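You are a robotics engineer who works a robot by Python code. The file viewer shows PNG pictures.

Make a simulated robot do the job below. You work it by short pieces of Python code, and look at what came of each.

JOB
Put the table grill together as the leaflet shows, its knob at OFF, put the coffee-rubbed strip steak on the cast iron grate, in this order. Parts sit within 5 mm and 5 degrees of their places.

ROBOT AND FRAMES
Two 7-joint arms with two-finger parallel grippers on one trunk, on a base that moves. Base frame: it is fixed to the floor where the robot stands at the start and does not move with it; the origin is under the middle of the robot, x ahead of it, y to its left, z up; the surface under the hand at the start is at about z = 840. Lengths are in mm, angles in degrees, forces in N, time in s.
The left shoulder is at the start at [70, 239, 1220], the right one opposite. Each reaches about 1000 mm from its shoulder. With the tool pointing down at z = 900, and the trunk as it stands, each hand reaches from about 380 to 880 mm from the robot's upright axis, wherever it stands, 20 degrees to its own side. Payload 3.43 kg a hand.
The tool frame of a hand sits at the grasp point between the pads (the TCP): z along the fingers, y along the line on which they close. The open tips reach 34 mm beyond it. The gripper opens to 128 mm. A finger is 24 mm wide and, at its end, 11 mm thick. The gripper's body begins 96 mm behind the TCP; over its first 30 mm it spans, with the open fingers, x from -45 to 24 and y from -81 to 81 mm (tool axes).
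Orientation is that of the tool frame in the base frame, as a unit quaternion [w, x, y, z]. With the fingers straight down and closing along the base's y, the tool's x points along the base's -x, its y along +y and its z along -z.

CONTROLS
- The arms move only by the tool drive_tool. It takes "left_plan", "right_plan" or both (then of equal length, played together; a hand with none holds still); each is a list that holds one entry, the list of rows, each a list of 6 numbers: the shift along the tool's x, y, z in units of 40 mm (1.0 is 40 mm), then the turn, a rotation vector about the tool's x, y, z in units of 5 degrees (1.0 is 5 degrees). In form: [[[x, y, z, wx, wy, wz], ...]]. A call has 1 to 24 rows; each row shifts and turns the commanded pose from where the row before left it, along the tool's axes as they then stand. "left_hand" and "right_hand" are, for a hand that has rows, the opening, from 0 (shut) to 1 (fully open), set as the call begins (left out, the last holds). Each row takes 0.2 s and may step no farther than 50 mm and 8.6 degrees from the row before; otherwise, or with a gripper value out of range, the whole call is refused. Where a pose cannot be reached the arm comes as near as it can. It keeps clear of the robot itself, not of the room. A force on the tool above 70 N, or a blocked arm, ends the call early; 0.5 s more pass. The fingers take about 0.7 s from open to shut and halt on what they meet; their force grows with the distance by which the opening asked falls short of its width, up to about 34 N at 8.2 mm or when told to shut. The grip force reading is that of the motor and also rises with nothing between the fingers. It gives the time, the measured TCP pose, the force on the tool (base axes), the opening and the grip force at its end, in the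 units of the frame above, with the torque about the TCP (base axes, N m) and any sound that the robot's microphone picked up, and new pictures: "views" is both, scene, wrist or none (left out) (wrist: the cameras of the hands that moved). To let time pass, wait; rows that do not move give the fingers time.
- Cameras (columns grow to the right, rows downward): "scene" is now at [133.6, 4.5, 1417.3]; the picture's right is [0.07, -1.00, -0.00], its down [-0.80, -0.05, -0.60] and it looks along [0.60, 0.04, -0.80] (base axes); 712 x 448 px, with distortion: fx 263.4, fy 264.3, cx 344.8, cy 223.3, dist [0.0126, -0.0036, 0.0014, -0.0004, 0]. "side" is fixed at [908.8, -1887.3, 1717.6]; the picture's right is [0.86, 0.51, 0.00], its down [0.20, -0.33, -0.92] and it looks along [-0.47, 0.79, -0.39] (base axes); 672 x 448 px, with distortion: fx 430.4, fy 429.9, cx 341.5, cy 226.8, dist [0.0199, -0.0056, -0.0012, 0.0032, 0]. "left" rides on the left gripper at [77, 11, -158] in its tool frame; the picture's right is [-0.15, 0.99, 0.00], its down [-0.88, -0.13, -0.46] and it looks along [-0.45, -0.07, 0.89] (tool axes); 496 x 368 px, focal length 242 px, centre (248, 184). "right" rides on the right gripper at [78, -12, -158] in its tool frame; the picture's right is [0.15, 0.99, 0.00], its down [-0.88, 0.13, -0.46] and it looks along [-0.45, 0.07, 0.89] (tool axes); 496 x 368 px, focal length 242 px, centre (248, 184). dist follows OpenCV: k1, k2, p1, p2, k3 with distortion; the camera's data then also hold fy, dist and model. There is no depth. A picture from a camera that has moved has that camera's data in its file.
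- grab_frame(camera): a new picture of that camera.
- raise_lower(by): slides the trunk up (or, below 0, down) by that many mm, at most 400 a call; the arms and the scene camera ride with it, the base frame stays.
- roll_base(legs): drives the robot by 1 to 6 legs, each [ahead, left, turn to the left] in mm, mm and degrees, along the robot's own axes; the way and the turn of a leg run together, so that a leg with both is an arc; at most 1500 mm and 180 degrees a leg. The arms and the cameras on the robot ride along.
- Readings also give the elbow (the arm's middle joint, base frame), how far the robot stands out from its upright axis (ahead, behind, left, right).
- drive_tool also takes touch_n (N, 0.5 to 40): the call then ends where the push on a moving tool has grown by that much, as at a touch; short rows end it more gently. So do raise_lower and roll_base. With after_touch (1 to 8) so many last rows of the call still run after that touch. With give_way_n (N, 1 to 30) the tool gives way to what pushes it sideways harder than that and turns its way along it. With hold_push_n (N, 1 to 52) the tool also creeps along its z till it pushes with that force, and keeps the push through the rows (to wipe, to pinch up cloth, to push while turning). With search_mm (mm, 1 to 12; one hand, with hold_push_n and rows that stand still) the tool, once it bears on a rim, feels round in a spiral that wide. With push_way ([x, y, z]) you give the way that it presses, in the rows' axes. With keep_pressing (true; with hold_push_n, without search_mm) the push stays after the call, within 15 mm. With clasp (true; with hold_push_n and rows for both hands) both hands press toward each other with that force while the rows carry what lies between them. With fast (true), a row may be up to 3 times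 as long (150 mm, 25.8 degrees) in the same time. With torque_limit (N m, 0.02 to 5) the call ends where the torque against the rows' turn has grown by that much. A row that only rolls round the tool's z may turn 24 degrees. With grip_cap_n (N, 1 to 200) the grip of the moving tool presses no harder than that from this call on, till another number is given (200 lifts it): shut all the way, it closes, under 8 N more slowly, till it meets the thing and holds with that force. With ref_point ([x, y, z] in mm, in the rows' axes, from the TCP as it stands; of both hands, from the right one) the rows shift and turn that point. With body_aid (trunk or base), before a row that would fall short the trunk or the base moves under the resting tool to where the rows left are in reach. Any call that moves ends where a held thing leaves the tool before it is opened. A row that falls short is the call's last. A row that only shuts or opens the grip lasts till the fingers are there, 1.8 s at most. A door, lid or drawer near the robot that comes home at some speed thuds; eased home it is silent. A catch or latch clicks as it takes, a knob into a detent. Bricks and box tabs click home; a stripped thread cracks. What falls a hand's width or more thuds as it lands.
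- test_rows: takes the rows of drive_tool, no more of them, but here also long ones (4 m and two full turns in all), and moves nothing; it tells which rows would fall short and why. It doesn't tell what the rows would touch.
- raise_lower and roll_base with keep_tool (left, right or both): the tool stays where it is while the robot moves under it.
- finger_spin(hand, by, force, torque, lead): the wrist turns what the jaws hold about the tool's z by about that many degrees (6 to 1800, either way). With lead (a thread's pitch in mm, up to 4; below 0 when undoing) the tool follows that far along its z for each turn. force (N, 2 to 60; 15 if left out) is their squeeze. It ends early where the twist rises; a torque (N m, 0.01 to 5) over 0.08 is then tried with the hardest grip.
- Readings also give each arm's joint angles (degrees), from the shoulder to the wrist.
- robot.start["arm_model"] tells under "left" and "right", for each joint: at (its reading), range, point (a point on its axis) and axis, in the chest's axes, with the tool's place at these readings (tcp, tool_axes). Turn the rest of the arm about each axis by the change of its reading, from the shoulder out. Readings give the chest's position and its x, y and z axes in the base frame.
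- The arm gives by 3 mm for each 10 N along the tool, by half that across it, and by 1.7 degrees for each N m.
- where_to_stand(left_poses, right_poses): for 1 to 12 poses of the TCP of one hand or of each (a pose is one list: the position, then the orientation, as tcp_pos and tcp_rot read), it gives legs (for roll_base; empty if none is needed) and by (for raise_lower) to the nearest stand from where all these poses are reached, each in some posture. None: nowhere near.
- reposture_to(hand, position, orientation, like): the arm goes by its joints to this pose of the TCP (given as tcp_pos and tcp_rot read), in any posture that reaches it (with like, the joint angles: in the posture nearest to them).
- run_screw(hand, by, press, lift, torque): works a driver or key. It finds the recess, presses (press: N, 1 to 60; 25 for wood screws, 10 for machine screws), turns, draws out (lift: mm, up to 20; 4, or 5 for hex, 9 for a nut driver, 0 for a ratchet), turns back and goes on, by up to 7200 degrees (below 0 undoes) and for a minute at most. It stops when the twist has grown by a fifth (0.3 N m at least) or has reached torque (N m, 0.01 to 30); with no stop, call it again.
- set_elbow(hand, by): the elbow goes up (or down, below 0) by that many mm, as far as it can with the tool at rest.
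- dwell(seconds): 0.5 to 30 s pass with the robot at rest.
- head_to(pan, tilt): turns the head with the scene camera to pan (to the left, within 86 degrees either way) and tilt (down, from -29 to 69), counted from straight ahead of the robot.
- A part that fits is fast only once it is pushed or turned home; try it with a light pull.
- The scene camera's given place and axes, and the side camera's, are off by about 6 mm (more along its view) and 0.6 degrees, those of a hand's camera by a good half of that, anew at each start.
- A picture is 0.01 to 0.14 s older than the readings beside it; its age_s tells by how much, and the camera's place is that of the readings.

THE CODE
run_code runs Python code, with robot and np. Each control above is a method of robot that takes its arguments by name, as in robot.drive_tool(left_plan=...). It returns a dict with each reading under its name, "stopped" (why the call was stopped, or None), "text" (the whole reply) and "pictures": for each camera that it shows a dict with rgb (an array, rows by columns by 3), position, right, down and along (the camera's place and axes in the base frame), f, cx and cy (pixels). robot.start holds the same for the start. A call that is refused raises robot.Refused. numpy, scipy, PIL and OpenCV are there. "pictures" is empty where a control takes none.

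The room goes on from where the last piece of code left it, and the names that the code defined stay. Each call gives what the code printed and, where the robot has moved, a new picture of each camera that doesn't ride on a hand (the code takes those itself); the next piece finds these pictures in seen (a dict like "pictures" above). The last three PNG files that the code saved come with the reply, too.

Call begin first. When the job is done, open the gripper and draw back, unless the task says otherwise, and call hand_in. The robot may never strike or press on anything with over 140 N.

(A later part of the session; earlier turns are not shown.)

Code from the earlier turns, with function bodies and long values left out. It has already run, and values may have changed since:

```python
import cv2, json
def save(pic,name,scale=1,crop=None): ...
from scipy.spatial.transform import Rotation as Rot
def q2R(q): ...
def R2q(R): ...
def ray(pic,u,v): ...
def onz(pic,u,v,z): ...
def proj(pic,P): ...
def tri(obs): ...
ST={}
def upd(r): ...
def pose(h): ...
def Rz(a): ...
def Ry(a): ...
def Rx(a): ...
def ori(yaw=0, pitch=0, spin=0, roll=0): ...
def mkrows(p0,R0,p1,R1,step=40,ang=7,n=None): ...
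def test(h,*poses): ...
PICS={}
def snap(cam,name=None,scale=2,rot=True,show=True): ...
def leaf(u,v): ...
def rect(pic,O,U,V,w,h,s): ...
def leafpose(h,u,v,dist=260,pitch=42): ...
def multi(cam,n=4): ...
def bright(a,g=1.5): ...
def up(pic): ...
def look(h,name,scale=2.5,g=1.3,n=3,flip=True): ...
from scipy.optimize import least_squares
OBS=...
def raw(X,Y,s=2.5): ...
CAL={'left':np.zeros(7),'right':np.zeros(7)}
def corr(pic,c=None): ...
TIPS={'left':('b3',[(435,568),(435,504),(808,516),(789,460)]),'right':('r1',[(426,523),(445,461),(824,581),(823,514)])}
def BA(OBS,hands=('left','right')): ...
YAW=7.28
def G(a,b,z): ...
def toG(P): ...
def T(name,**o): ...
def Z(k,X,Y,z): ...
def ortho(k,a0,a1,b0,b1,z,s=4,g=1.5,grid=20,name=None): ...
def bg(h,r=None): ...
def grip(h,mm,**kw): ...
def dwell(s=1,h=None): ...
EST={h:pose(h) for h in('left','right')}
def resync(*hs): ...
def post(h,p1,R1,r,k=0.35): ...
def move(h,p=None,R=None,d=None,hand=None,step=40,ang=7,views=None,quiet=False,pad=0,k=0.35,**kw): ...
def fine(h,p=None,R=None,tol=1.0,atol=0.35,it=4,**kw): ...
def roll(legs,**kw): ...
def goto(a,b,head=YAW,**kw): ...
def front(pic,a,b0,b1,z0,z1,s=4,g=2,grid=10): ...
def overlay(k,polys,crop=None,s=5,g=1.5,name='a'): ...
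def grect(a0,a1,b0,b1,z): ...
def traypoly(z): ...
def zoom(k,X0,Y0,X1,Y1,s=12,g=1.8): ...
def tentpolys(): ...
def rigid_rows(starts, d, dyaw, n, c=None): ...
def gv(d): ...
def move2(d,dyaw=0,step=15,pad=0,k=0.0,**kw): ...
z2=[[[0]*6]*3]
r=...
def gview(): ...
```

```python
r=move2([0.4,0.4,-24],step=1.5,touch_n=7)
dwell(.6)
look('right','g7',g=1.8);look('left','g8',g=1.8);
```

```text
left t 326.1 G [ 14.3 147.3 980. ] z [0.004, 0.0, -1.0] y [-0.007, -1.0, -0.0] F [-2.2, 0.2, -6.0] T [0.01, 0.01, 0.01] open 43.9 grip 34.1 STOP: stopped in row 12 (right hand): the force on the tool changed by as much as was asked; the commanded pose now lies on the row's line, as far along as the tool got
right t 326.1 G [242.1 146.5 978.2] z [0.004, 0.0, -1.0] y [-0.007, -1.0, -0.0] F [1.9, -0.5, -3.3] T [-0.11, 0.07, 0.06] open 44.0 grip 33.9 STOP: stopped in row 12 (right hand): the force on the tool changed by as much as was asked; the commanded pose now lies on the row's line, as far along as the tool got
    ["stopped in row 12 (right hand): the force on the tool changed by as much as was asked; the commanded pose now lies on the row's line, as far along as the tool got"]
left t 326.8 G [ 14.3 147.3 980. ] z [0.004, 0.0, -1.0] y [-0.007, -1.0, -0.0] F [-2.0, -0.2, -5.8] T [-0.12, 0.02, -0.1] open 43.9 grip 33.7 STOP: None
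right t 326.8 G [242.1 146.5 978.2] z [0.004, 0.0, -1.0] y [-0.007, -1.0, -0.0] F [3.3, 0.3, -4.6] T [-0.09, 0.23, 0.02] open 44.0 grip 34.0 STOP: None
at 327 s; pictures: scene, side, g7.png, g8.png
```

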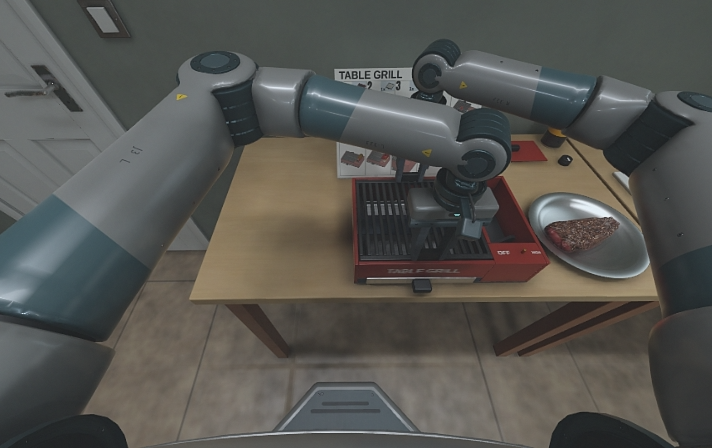

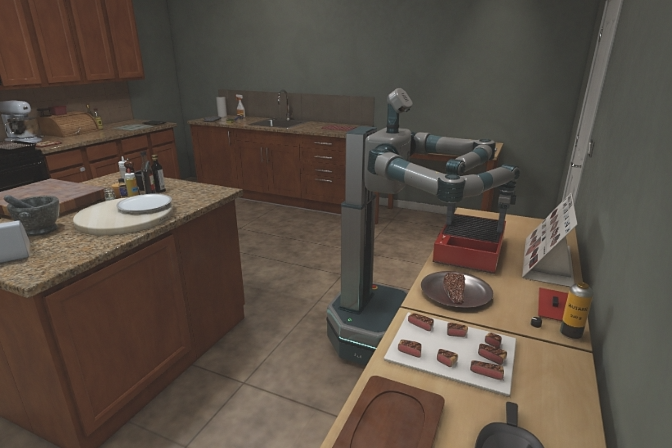

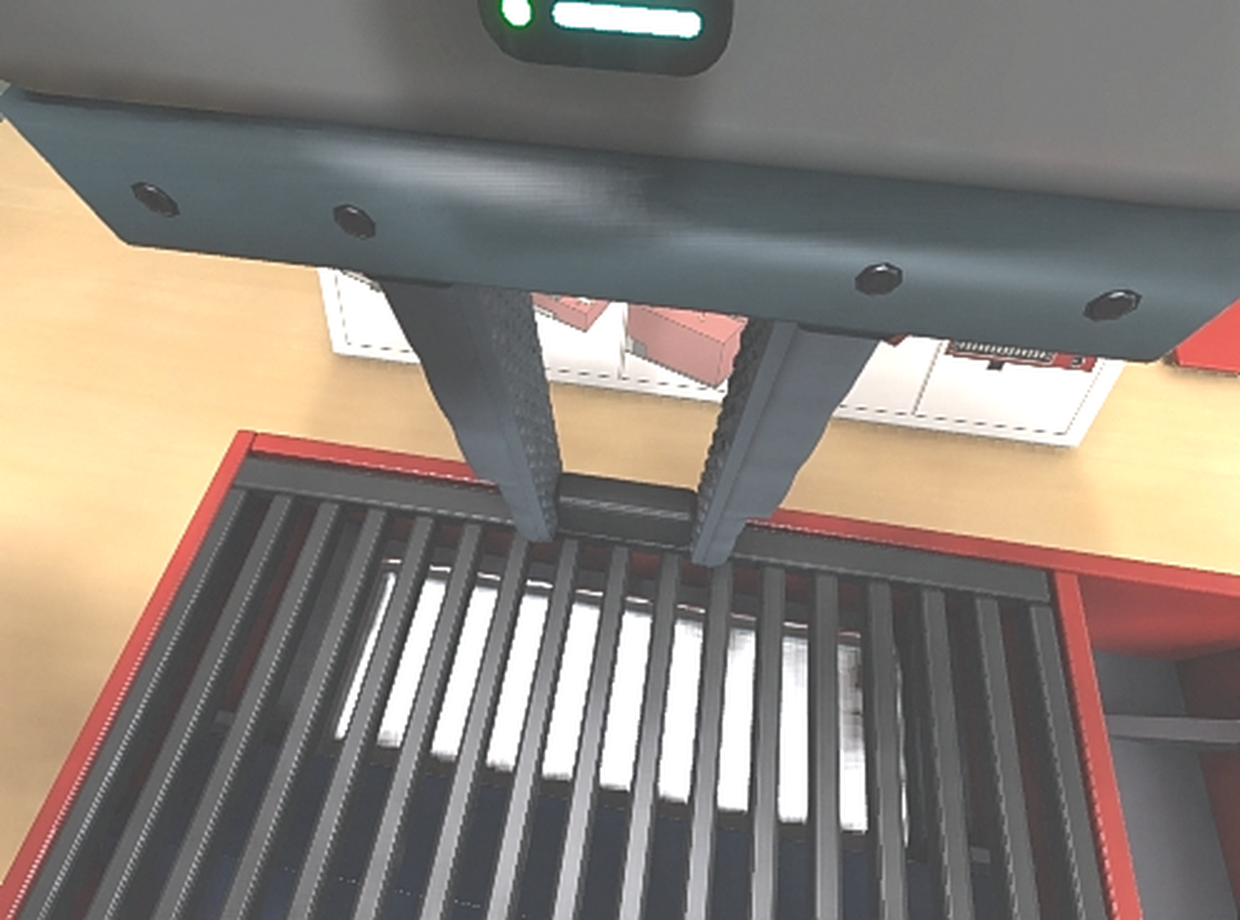

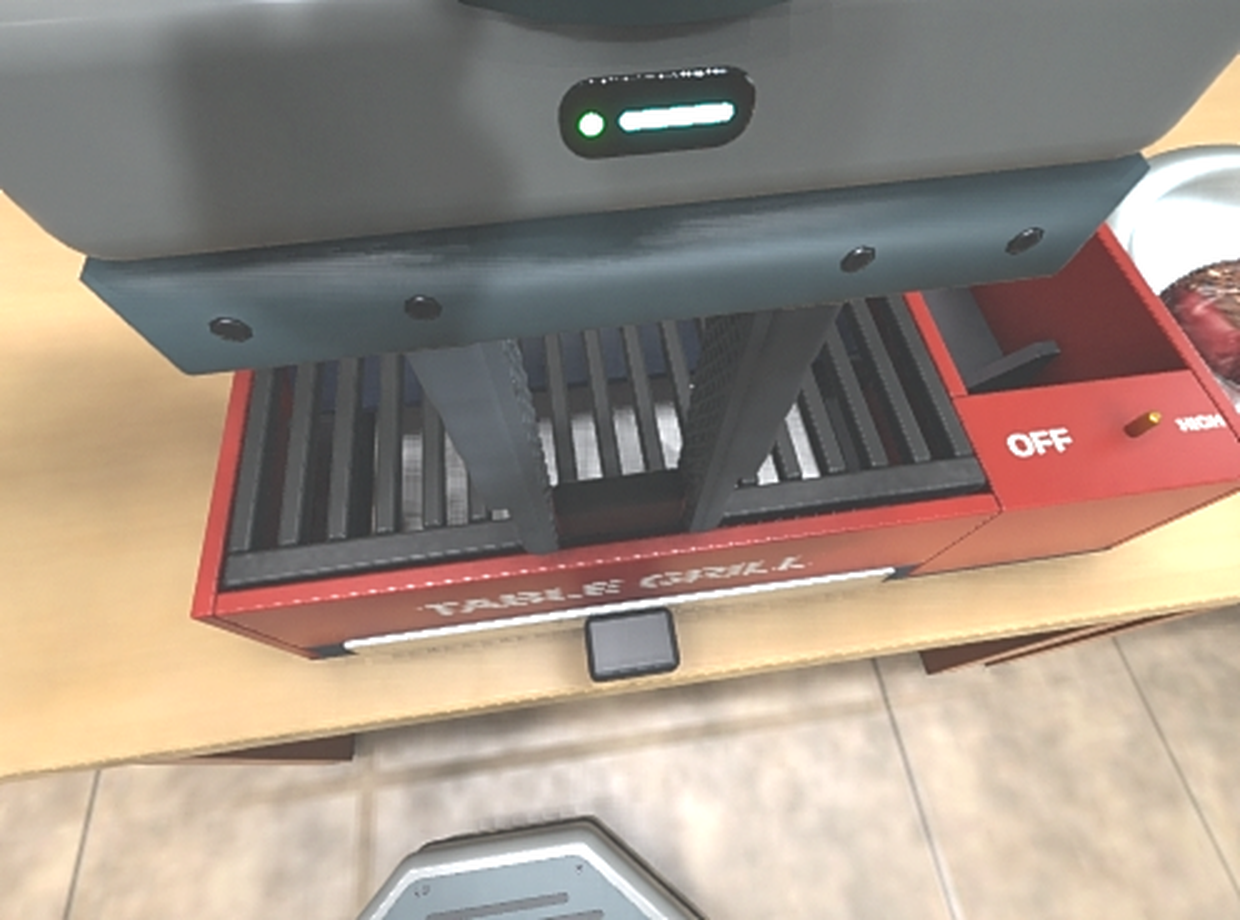

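```python
move2([0,0,-3],step=1,pad=2)
r=upd(robot.drive_tool(left_plan=z2,right_plan=z2,left_hand=66/128,right_hand=66/128));bg('left');bg('right',r)
resync()
move2([0,0,70],step=12)
move('left',G(20,-200,1090),ori(YAW,0,0),hand=1)
move('right',G(150,147,1090),ori(YAW,0,0),hand=1)
look('right','g9',g=1.6)
ortho('g9',-40,275,-15,410,938,3.3,g=1.8,name='a');
```

```text
left t 327.8 G [ 14.3 147.3 980. ] z [0.004, 0.0, -1.0] y [-0.007, -1.0, -0.0] F [2.4, -0.3, -1.0] T [-0.05, -0.1, -0.09] open 43.9 grip 34.3 STOP: None
right t 327.8 G [242.1 146.5 978.2] z [0.002, 0.0, -1.0] y [-0.007, -1.0, -0.0] F [1.4, 1.2, 2.4] T [-0.11, 0.28, 0.01] open 44.0 grip 33.8 STOP: None
left t 330.7 G [ 15.5 143.8 980.1] z [0.002, -0.002, -1.0] y [-0.007, -1.0, 0.002] F [-1.0, 0.8, 0.7] T [0.03, -0.01, 0.0] open 65.7 grip 0.1 STOP: None
right t 330.7 G [243.9 144.2 978. ] z [0.002, -0.002, -1.0] y [-0.007, -1.0, 0.002] F [0.2, 0.7, 0.6] T [-0.01, -0.02, 0.0] open 65.5 grip 0.0 STOP: None
left t 332.5 G [  16.   145.3 1045.5] z [0.002, -0.002, -1.0] y [-0.007, -1.0, 0.002] F [-0.1, -0.3, -0.1] T [0.0, 0.0, 0.01] open 65.7 grip 0.0 STOP: None
right t 332.5 G [ 242.9  143.6 1046. ] z [0.002, -0.002, -1.0] y [-0.007, -1.0, 0.002] F [-0.1, 0.8, 0.1] T [0.0, -0.03, 0.0] open 65.5 grip 0.0 STOP: None
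left t 335.6 G [  18.1 -201.1 1083.7] z [-0.004, 0.004, -1.0] y [-0.007, -1.0, -0.004] F [-0.2, -0.1, 0.3] T [-0.01, 0.01, 0.01] open 127.6 grip 0.1 STOP: None
right t 337.2 G [ 148.4  146.  1087.6] z [0.0, -0.002, -1.0] y [0.003, -1.0, 0.002] F [0.3, -0.5, 0.1] T [-0.02, 0.02, 0.03] open 127.9 grip 0.0 STOP: None
at 337 s; pictures: scene, side, g9.png, a.png
```

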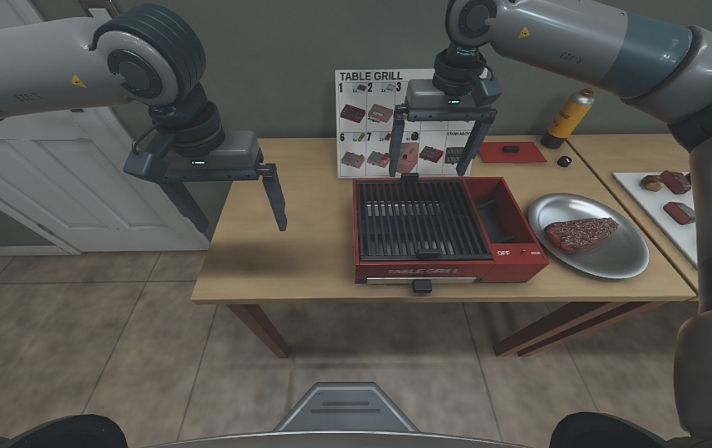

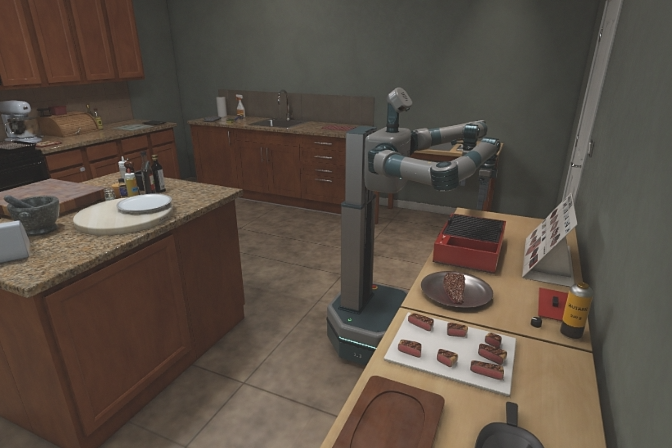

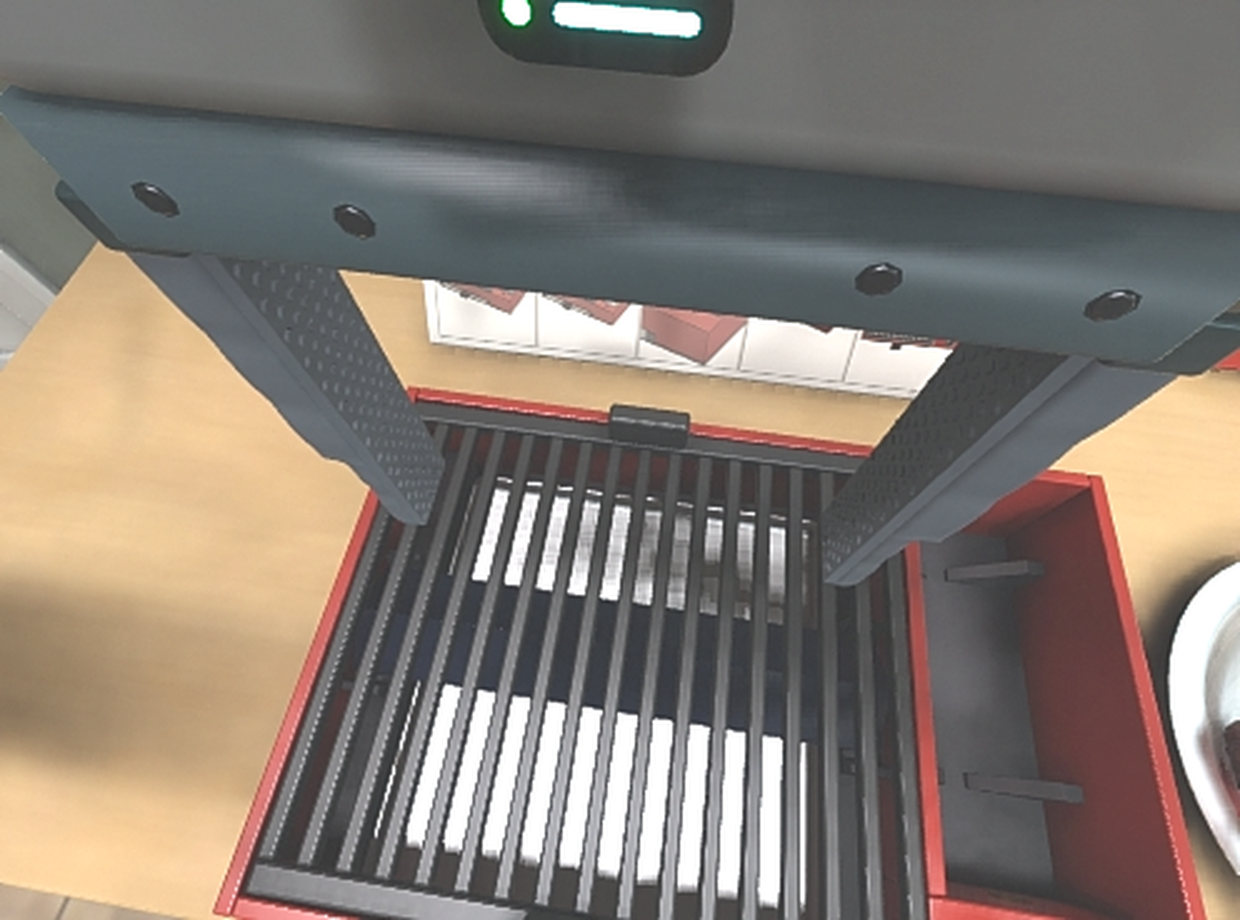

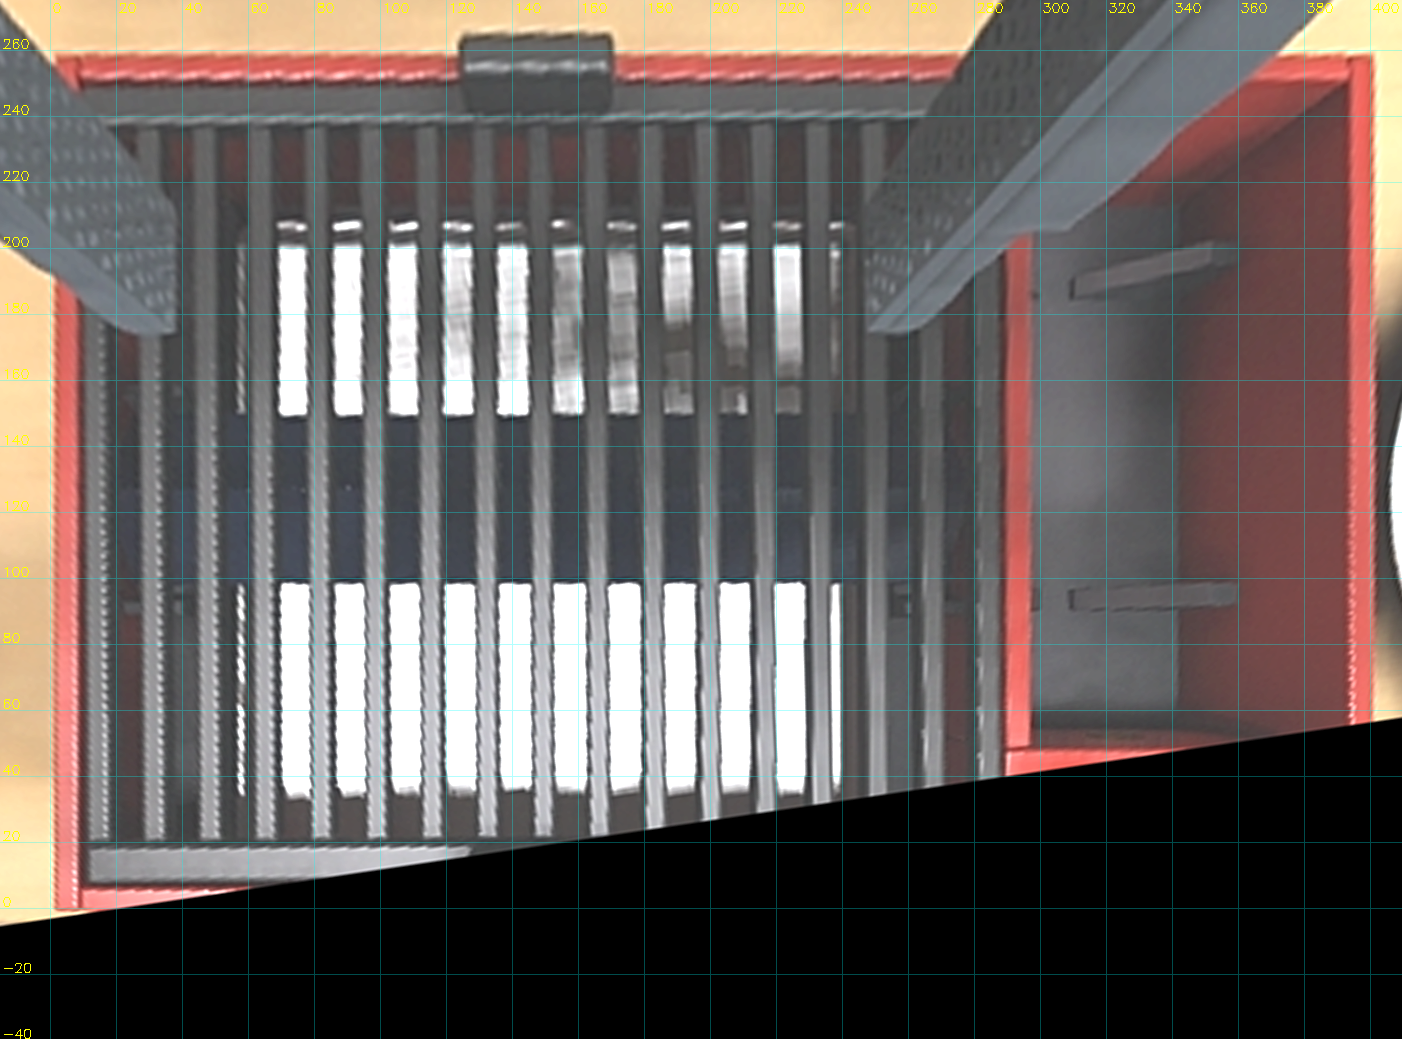

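```python
move('right',G(70,200,1120),ori(YAW,0,-30))
move('left',G(20,-250,1130),ori(YAW,0,30))
goto(-345,480)
move('right',G(150,345,1030),ori(YAW,0,0))
look('right','c1',g=1.6)
move('right',G(420,700,1130),ori(YAW,15,0))
look('right','c2',g=1.4)
ortho('c1',0,275,270,420,937,4,g=1.8,grid=10,name='a');
```

```text
right t 338.8 G [  69.5  200.2 1116. ] z [0.001, 0.003, -1.0] y [0.498, -0.867, -0.002] F [-0.1, -1.1, -0.7] T [0.01, -0.03, -0.01] open 127.9 grip 0.2 STOP: None
left t 340.4 G [  19.4 -248.4 1130.4] z [0.002, 0.002, -1.0] y [-0.495, -0.869, -0.003] F [-0.5, 0.1, -0.5] T [0.0, -0.03, -0.03] open 127.6 grip 0.1 STOP: None
base [58.8, -369.9, 6.7] G [-344.7  487.1    0. ] None [525.0, 299.0, 625.0, 614.0]
right t 346.1 G [ 147.6  377.4 1036.9] z [-0.014, -0.025, -1.0] y [0.047, -0.999, 0.025] F [6.5, 3.9, 0.3] T [0.46, -0.72, -0.15] open 127.9 grip 0.0 STOP: None
    ['right hand out of reach, approached as far as the arm can: row 10 (row 10: the arm would meet the other arm; short by 32.0 mm and 2.0 degrees)']
right t 348.9 G [ 419.1  696.1 1144.7] z [0.267, 0.018, -0.964] y [-0.007, -1.0, -0.02] F [0.3, -0.2, -0.4] T [0.01, 0.03, 0.01] open 127.9 grip 0.1 STOP: None
at 349 s; pictures: scene, side, c1.png, c2.png, a.png
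```

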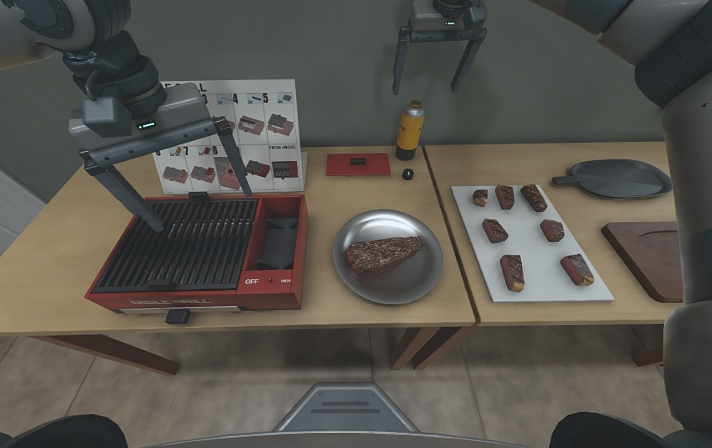

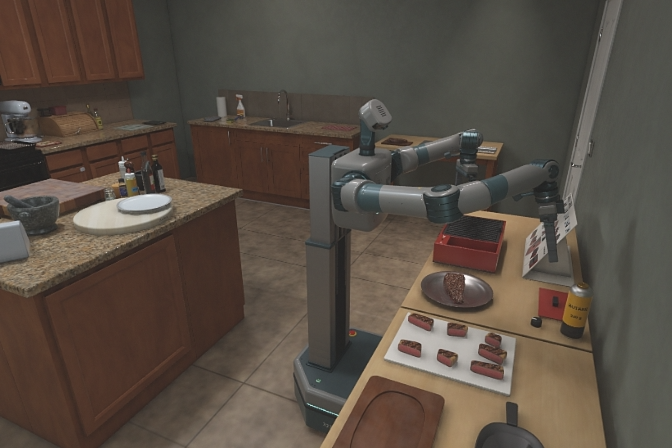

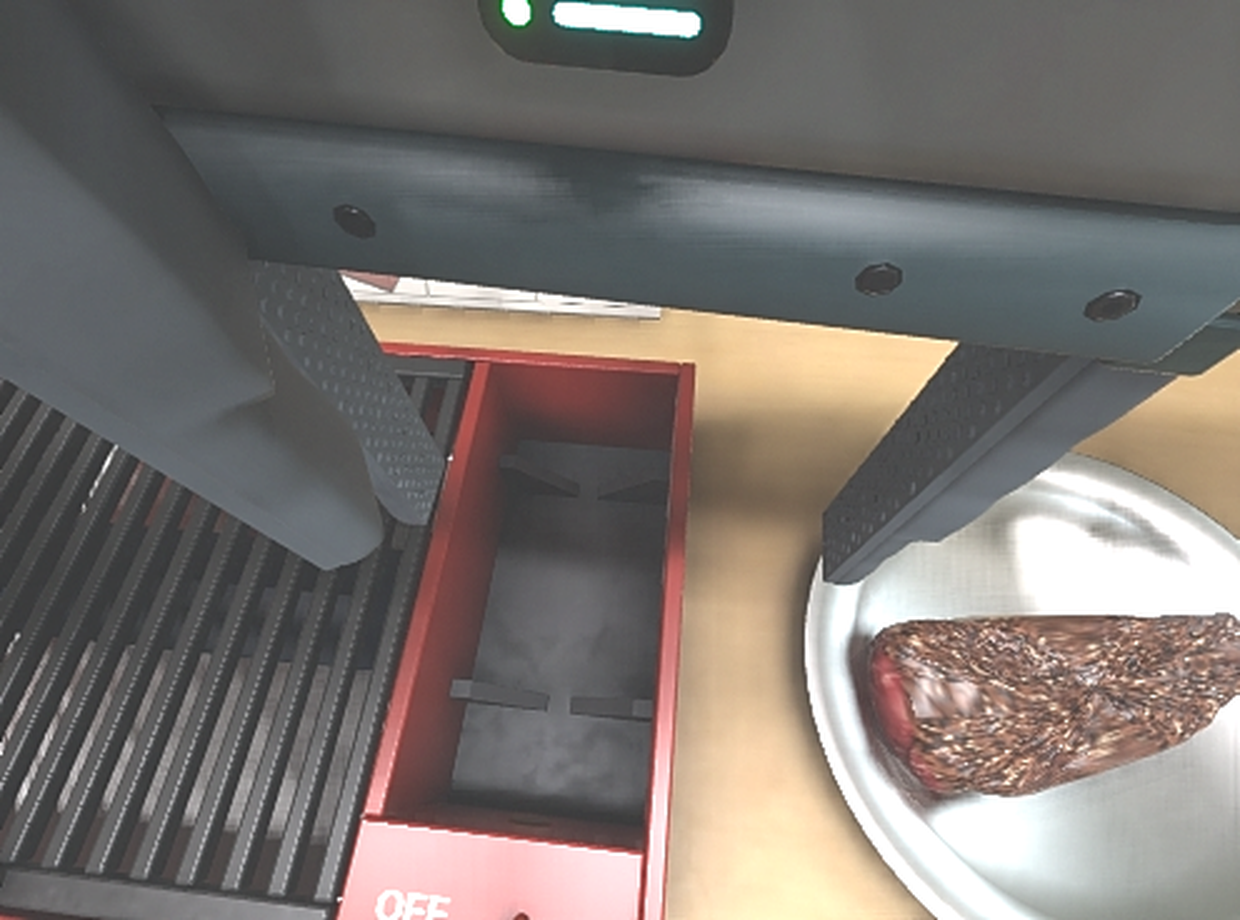

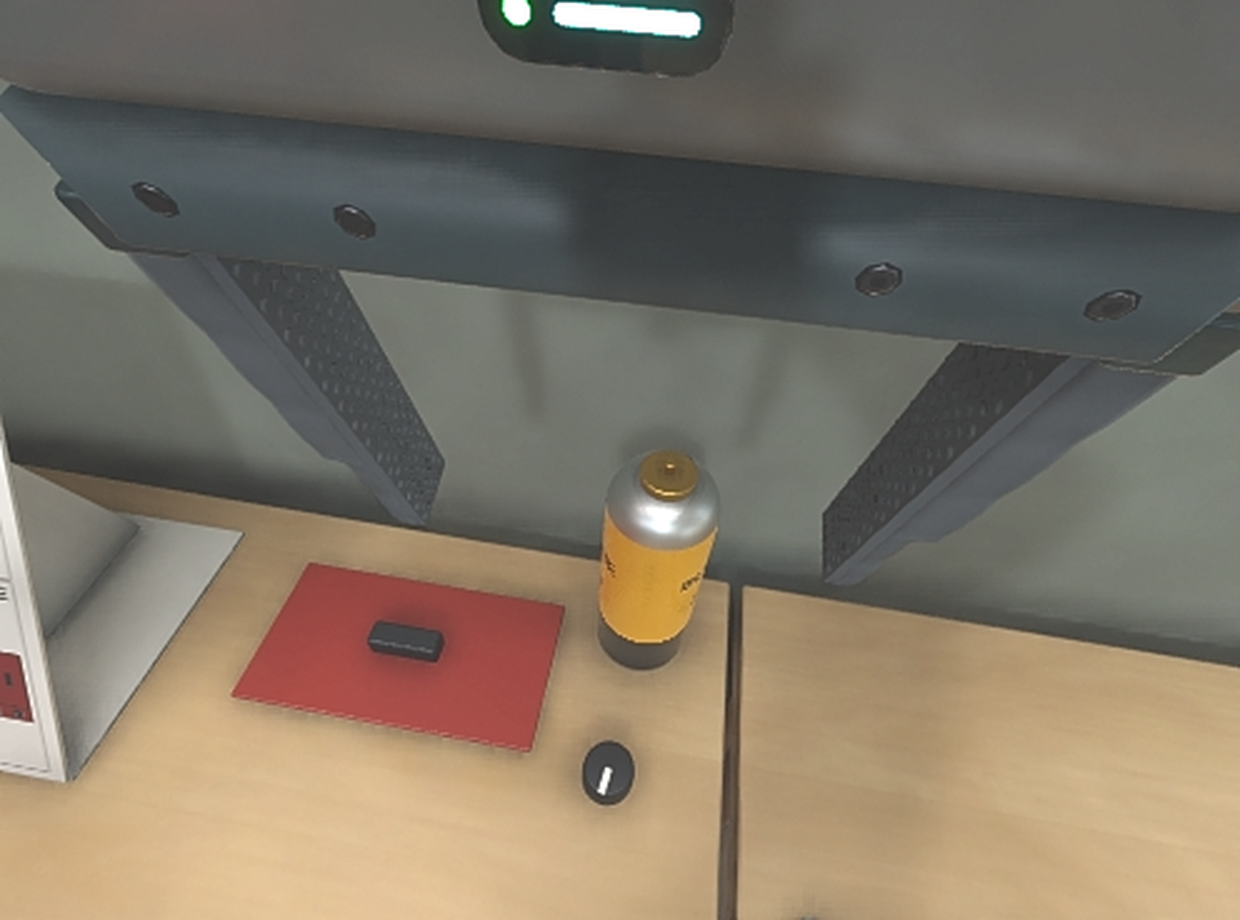

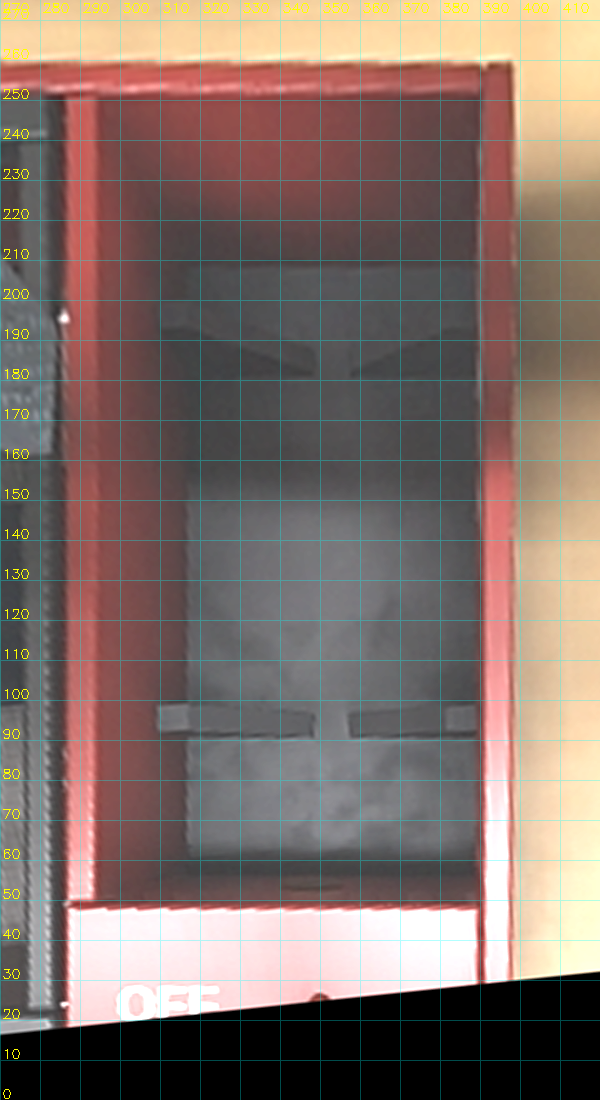

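```python
resync()
move('left',G(-30,-30,1130),ori(YAW,0,30))
_move=move
def move(h,p=None,R=None,d=None,**kw):
    o='left' if h=='right' else 'right'
    p0=EST[h][0]; p1=(p0 if p is None else np.array(p,float))+(gv(d) if d is not None else 0)
    dm=min(np.linalg.norm((p0+(p1-p0)*t-pose(o)[0])[:2]) for t in np.linspace(0,1,20))
    if dm<225 and not kw.pop('near',False): raise RuntimeError('hands too near %.0f'%dm)
    kw.pop('near',None)
    return _move(h,p,R,d,**kw)
def sil(k,pts):
    pic=corr(PICS[k]); return [ray(pic,*raw(*p)) for p in pts]
rays=sil('c2',[(605,510),(600,600),(720,505),(694,610)])+sil('r3',[(786,325),(760,425),(908,340),(862,425)])+sil('u1',[(455,292),(474,360)])
def res(x): 
    return [abs(np.cross(d[:2]/np.linalg.norm(d[:2]),x[:2]-p[:2]))-x[2] for p,d in rays]
s=least_squares(res,list(G(525,712,0)[:2])+[33]); print(toG(list(s.x[:2])+[0]),s.x[2],s.fun)
CAN=s.x
p,d=sil('c2',[(670,468)])[0]; t=(CAN[:2]-p[:2])@d[:2]/(d[:2]@d[:2]); print('valve tip',toG(p+t*d))
print(ST['right_joint angles'])
Rc=ori(YAW,90,180)
print(Rc)
print(robot.where_to_stand(right_poses=[list(map(float,G(525,712,935)))+R2q(Rc),list(map(float,G(420,712,935)))+R2q(Rc),list(map(float,G(150,345,925)))+R2q(ori(YAW))])['text'])
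```

```text
left t 351.4 G [ -27.5  -31.2 1128.4] z [0.005, 0.003, -1.0] y [-0.493, -0.87, -0.005] F [0.2, -0.1, 0.5] T [0.02, 0.0, 0.03] open 127.7 grip 0.1 STOP: None
[525.8 711.3   0. ] 32.638920726455474 [-0.1 -1.1 -1.7  1.6  2.7 -1.6 -0.1 -0.1  1.2 -0.7]
valve tip [ 525.8  711.6 1034.3]
[101.9, 28.4, -86.4, 74.8, -94.3, 91.3, -135.4]
[[ 0.   0.1  1. ]
 [-0.  -1.   0.1]
 [ 1.  -0.  -0. ]]
legs: []
by: -100.0
at 351 s; pictures: scene, side
```

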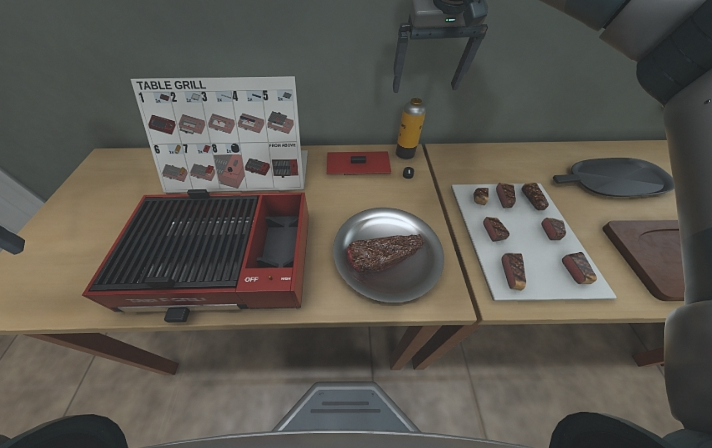

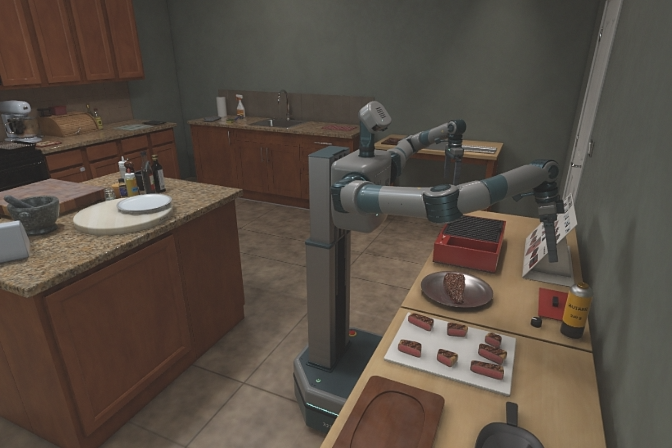

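```python
def fingerview(k,y0,y1,s=8):
    pic=corr(PICS[k]);pic['cx']-=.5;pic['cy']-=.5;p,R=pic['tcp']
    im=bright(rect(pic,p+R@np.array([12,y1,-60]),-R[:,1],R[:,2],y1-y0,100,s),2).copy();ov=im.copy()
    for z in range(-60,41,10):
        cv2.line(ov,(0,(z+60)*s),(im.shape[1],(z+60)*s),(0,255,255),1)
        for q in(im,ov): cv2.putText(q,str(z),(2,(z+60)*s-2),0,.45,(255,255,0),1)
    for y in range(y0,y1+1,5):
        cv2.line(ov,((y1-y)*s,0),((y1-y)*s,im.shape[0]),(0,255,255),1)
        for q in(im,ov): cv2.putText(q,str(y),((y1-y)*s+2,12),0,.4,(255,255,0),1)
    return cv2.addWeighted(im,.75,ov,.25,0)
save(np.hstack([fingerview('f3',-30,30),fingerview('g5',-50,50)]),'a.png')
save(np.hstack([ortho(k,30,275,275,415,937,4,g=1.6,grid=10) for k in('r6','g9','c1')]),'b.png')
```

```text
at 351 s; pictures: a.png, b.png
```

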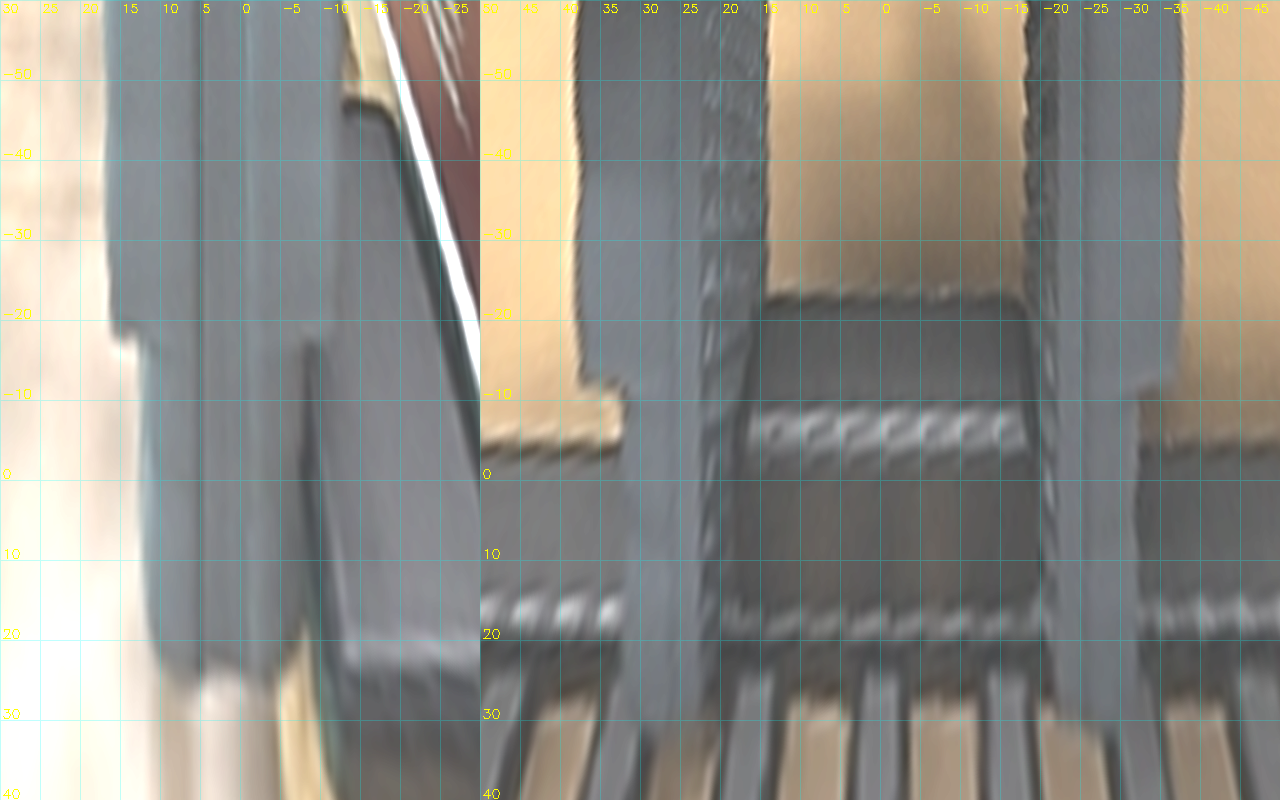

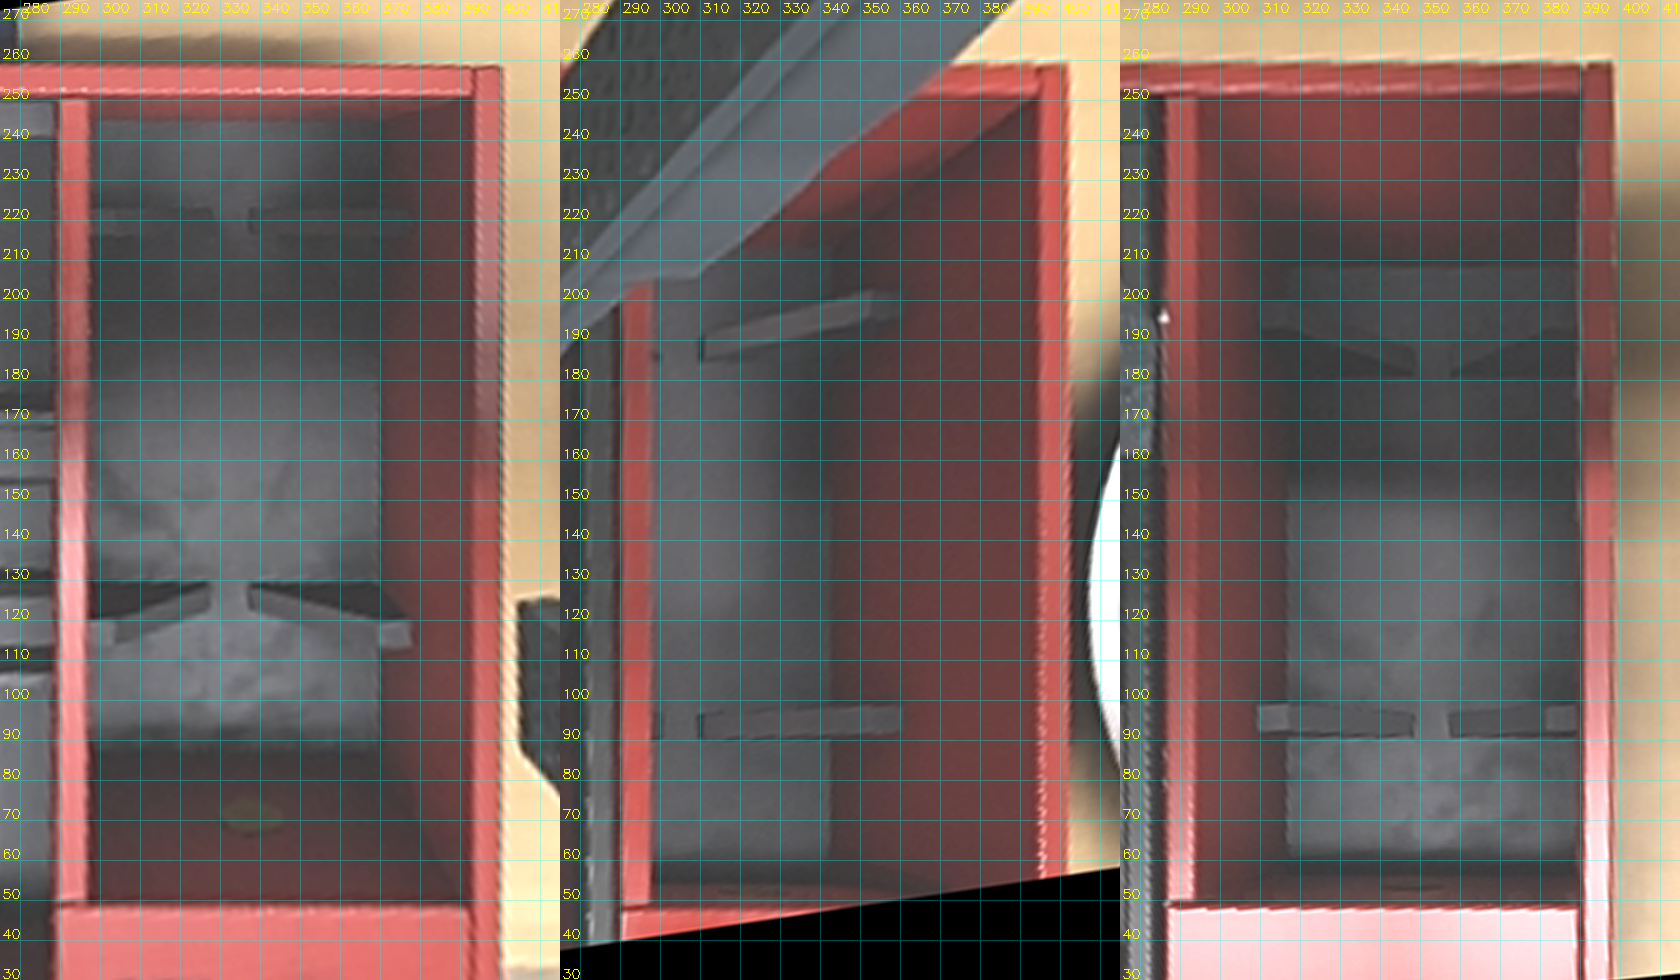

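```python
for k,pic in PICS.items():
    if 'tcp' in pic:
        p,R=pic['tcp']; print(k,pic['h'],R.T@(pic['position']-p),np.round(R.T@pic['along'],3).tolist(),pic['base'])
```

```text
b1 left [  77.6   11.8 -156.8] [-0.451, -0.067, 0.89] [-2.8, 1.0, -0.2]
b2 left [  77.7   12.5 -156.7] [-0.453, -0.066, 0.889] [-2.8, 1.0, -0.2]
t1 left [  77.6   12.  -158. ] [-0.452, -0.065, 0.89] [-2.8, 1.0, -0.2]
t2 left [  75.9   11.9 -158.8] [-0.454, -0.066, 0.888] [-2.8, 1.0, -0.2]
g1 left [  76.5   11.4 -156.8] [-0.45, -0.067, 0.89] [-2.8, 1.0, -0.2]
g2 left [  75.6   11.6 -158.2] [-0.45, -0.068, 0.89] [-2.8, 1.0, -0.2]
b3 left [  77.2    9.6 -158.2] [-0.449, -0.065, 0.891] [-2.8, 1.0, -0.2]
b4 left [  76.1   10.  -158.2] [-0.451, -0.068, 0.89] [-2.8, 1.0, -0.2]
b5 left [  78.1   11.4 -157.7] [-0.451, -0.069, 0.89] [-2.8, 1.0, -0.2]
r1 right [  76.7  -11.8 -158.7] [-0.452, 0.066, 0.89] [-2.8, 1.0, -0.2]
r2 right [  75.3  -10.9 -158.8] [-0.451, 0.066, 0.89] [-2.8, 1.0, -0.2]
r3 right [  75.9  -11.3 -158.6] [-0.45, 0.069, 0.89] [-2.8, 1.0, -0.2]
r4 right [  77.7  -10.4 -159.3] [-0.45, 0.067, 0.891] [-2.8, 1.0, -0.2]
r5 right [  77.7  -10.6 -158.5] [-0.45, 0.068, 0.89] [-2.8, 1.0, -0.2]
r6 right [  77.7   -9.3 -158.1] [-0.45, 0.064, 0.891] [-2.8, 1.0, -0.2]
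t3 left [  77.9   11.8 -157.3] [-0.453, -0.065, 0.889] [-2.8, 1.0, -0.2]
t4 left [  78.2   11.8 -158.1] [-0.452, -0.067, 0.89] [-2.8, 1.0, -0.2]
t5 left [  75.8   12.5 -157.2] [-0.451, -0.065, 0.89] [-2.8, 1.0, -0.2]
t6 left [  77.6   11.8 -157.3] [-0.45, -0.067, 0.891] [-2.8, 1.0, -0.2]
t7 left [  77.6   12.8 -155.9] [-0.451, -0.067, 0.89] [-2.8, 1.0, -0.2]
f1 right [  77.3  -11.5 -156.7] [-0.45, 0.067, 0.891] [-343.2, -99.8, 7.6]
f2 right [  77.   -13.2 -158.9] [-0.451, 0.068, 0.89] [-343.2, -99.8, 7.6]
f3 left [  74.9   11.2 -159.9] [-0.45, -0.067, 0.89] [-343.2, -99.8, 7.6]
u1 right [  76.4  -12.3 -159.8] [-0.449, 0.066, 0.891] [37.8, -189.1, 7.0]
u2 right [  77.9   -9.9 -158.3] [-0.45, 0.067, 0.891] [37.8, -189.1, 7.0]
u3 right [  77.2   -8.6 -157.7] [-0.452, 0.065, 0.89] [37.8, -189.1, 7.0]
u4 right [  76.9  -10.  -158.1] [-0.449, 0.068, 0.891] [37.8, -189.1, 7.0]
u5 right [  78.   -11.3 -157.7] [-0.451, 0.066, 0.89] [37.8, -189.1, 7.0]
u6 right [  78.6  -11.4 -159.3] [-0.45, 0.067, 0.891] [37.8, -189.1, 7.0]
u7 right [  75.7  -10.6 -160.8] [-0.45, 0.066, 0.89] [37.8, -189.1, 7.0]
s1 left [  77.8   11.9 -158.3] [-0.451, -0.067, 0.89] [37.8, -189.1, 7.0]
s2 left [  77.1   11.6 -157.3] [-0.45, -0.066, 0.891] [37.8, -189.1, 7.0]
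s3 left [  77.7   11.6 -157.5] [-0.451, -0.066, 0.89] [37.8, -189.1, 7.0]
s4 left [  77.8   11.2 -158.7] [-0.451, -0.065, 0.89] [37.8, -189.1, 7.0]
s5 left [  77.9   10.6 -157.6] [-0.451, -0.066, 0.89] [37.8, -189.1, 7.0]
s6 left [  77.6   10.6 -158.9] [-0.451, -0.066, 0.89] [37.8, -189.1, 7.0]
s7 left [  76.9   12.6 -157.8] [-0.45, -0.067, 0.891] [37.8, -189.1, 7.0]
s8 right [  75.8  -12.2 -158.6] [-0.45, 0.068, 0.89] [37.8, -189.1, 7.0]
s9 left [  76.7   11.1 -158. ] [-0.448, -0.066, 0.891] [37.8, -189.1, 7.0]
s10 left [  76.9   11.8 -157.7] [-0.451, -0.065, 0.89] [37.8, -189.1, 7.0]
s11 left [  77.4   11.1 -157.7] [-0.45, -0.067, 0.89] [37.8, -189.1, 7.0]
g3 left [  77.5   10.1 -157.6] [-0.452, -0.068, 0.889] [-64.6, 137.6, 6.8]
g4 left [  77.    10.6 -157.6] [-0.452, -0.067, 0.89] [-64.6, 137.6, 6.8]
g5 right [  75.5  -11.4 -158.9] [-0.451, 0.068, 0.89] [-64.6, 137.6, 6.8]
g6 left [  76.    12.1 -157.4] [-0.451, -0.071, 0.89] [-64.6, 137.6, 6.8]
g7 right [  75.5  -12.  -159.4] [-0.45, 0.066, 0.891] [-64.6, 137.6, 6.8]
g8 left [  75.9   12.1 -155.9] [-0.451, -0.066, 0.89] [-64.6, 137.6, 6.8]
g9 right [  77.1  -13.1 -159.7] [-0.45, 0.066, 0.89] [-64.6, 137.6, 6.8]
c1 right [  75.5   -9.3 -158.7] [-0.449, 0.067, 0.891] [58.9, -370.1, 6.7]
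c2 right [  76.5  -11.5 -159.3] [-0.452, 0.068, 0.889] [58.9, -370.0, 6.7]
at 351 s; pictures: none, as the robot has not moved
```

```python
NOM={}
for h in('left','right'):
    ps=[];Ms=[]
    for k,pic in PICS.items():
        if pic.get('h')==h:
            p,R=pic['tcp']; ps.append(R.T@(pic['position']-p)); Ms.append(R.T@np.stack([pic['right'],pic['down'],pic['along']],1))
    M=Rot.from_matrix(np.array(Ms)).mean().as_matrix(); NOM[h]=dict(position=np.mean(ps,0),right=M[:,0],down=M[:,1],along=M[:,2],f=242.4,cx=248.,cy=184.,h=h); print(h,NOM[h]['position'],np.std(ps,0))
def BA2(OBS,hands=('left','right')):
    names=list(OBS); ks=sorted({k for n in names for k in OBS[n]})
    X0=[tri([(corr(PICS[k]),*raw(*v)) for k,v in OBS[n].items()])[0] for n in names]
    def res(x):
        cs={h:x[7*i:7*i+7] for i,h in enumerate(hands)}; w,hy,tz=x[14:17]; E=x[17:17+6*len(ks)].reshape(-1,6); X=x[17+6*len(ks):].reshape(-1,3); r=[]
        cp={k:corr(PICS[k],cs[PICS[k]['h']]+np.append(e,0)) for k,e in zip(ks,E)}
        for n,P in zip(names,X):
            for k,v in OBS[n].items(): r+=list((proj(cp[k],P)[0]-raw(*v))/0.45)
        for h in hands:
            c=corr(NOM[h],cs[h])
            for t,v in zip(([w,hy,tz],[-w,hy,tz],[w,-hy,tz],[-w,-hy,tz]),TIPS[h][1]): r+=list((proj(c,t)[0]-raw(*v))/0.3)
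        r+=[(w-12)/1,(hy-64)/0.3,(tz-34)/.7]
        for h in hands: r+=list(cs[h]/[4,4,5,.4,.4,.4,0.2])
        r+=list((E/[.7,.7,.7,.08,.08,.08]).ravel())
        return np.array(r)
    s=least_squares(res,np.concatenate([CAL[h] for h in hands]+[[12,64,34],np.zeros(6*len(ks))]+X0),loss='soft_l1',max_nfev=30)
    r=res(s.x); m=2*sum(len(o) for o in OBS.values()); print('rms',np.sqrt(np.mean(r[:m]**2))*.45,'tips',s.x[14:17],r[m:m+16]*.3)
    for i,h in enumerate(hands): CAL[h]=s.x[7*i:7*i+7]; print(h,np.round(CAL[h],2).tolist())
    return {n:P for n,P in zip(names,s.x[17+6*len(ks):].reshape(-1,3))}
PT2=BA2(OBS)
for n in('FL','BL','BR','FR','div','divB','stem','lfBR','tBL','lidBL','lidFR','lidBR','lidFL'): print(n,toG(PT2[n]))
```

```text
left [  77.1   11.5 -157.7] [0.9 0.8 0.8]
right [  76.8  -11.1 -158.8] [1.  1.2 0.9]
rms 0.23968266284837075 tips [11.5 64.4 34. ] [-0.2  0.1  0.1 -0.4  0.5  0.  -0.   0.8  0.1 -0.1 -0.1 -0.1  0.1  0.  -0.2  0.2]
left [0.71, 1.79, -6.54, 0.57, -0.19, -0.1, -0.06]
right [1.58, 0.29, 7.57, -0.04, -0.01, -0.17, 0.14]
FL [  0.2   0.5 936.6]
BL [258.1   0.1 936.4]
BR [258.1 399.  935.2]
FR [ -0.5 399.1 935.8]
div [ 48.5 288.6 937.1]
divB [249.6 288.3 935.9]
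stem [ 23.3 351.5 948.6]
lfBR [363.5 377.9 842. ]
tBL [330.7  -1.4 841. ]
lidBL [538.  443.8 842.8]
lidFR [429.1 651.9 845.3]
lidBR [539.6 652.4 840.9]
lidFL [428.8 444.2 843.4]
at 351 s; pictures: none, as the robot has not moved
```

```python
def TC(h): return corr(NOM[h],CAL[h])
move('right',G(300,712,1150),ori(YAW,0,-90))
move('right',G(300,712,1150),ori(YAW,0,-179))
Rc=ori(YAW,90,180)
test('right',(G(380,712,1100),ori(YAW,45,180)),(G(420,712,1000),Rc),(G(420,712,940),Rc),(G(505,712,940),Rc))
print(ST['right_joint angles'],toG(ST['right_elbow']))
```

```text
right t 354.7 G [ 300.7  709.7 1147.2] z [0.004, 0.002, -1.0] y [1.0, 0.003, 0.004] F [0.1, 0.0, 0.4] T [-0.02, -0.01, 0.02] open 127.9 grip 0.0 STOP: None
right t 358.7 G [ 300.7  711.5 1148.8] z [-0.002, 0.006, -1.0] y [0.019, 1.0, 0.006] F [0.3, -0.7, -0.4] T [0.0, -0.03, 0.0] open 127.9 grip 0.0 STOP: None
right hand would fall short: row 3, 4, 5, 6 (row 3: joint 5 at its end (1 is at the shoulder); short by 3.0 mm and 1.0 degrees; another posture of the arm reaches the last pose; with body_aid the robot looks for a place from which the rows are in reach)
[106.4, 35.5, -90.3, 88.0, -77.1, 99.8, 51.5] [  69.1  954.6 1321.6]
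at 359 s; pictures: scene, side
```

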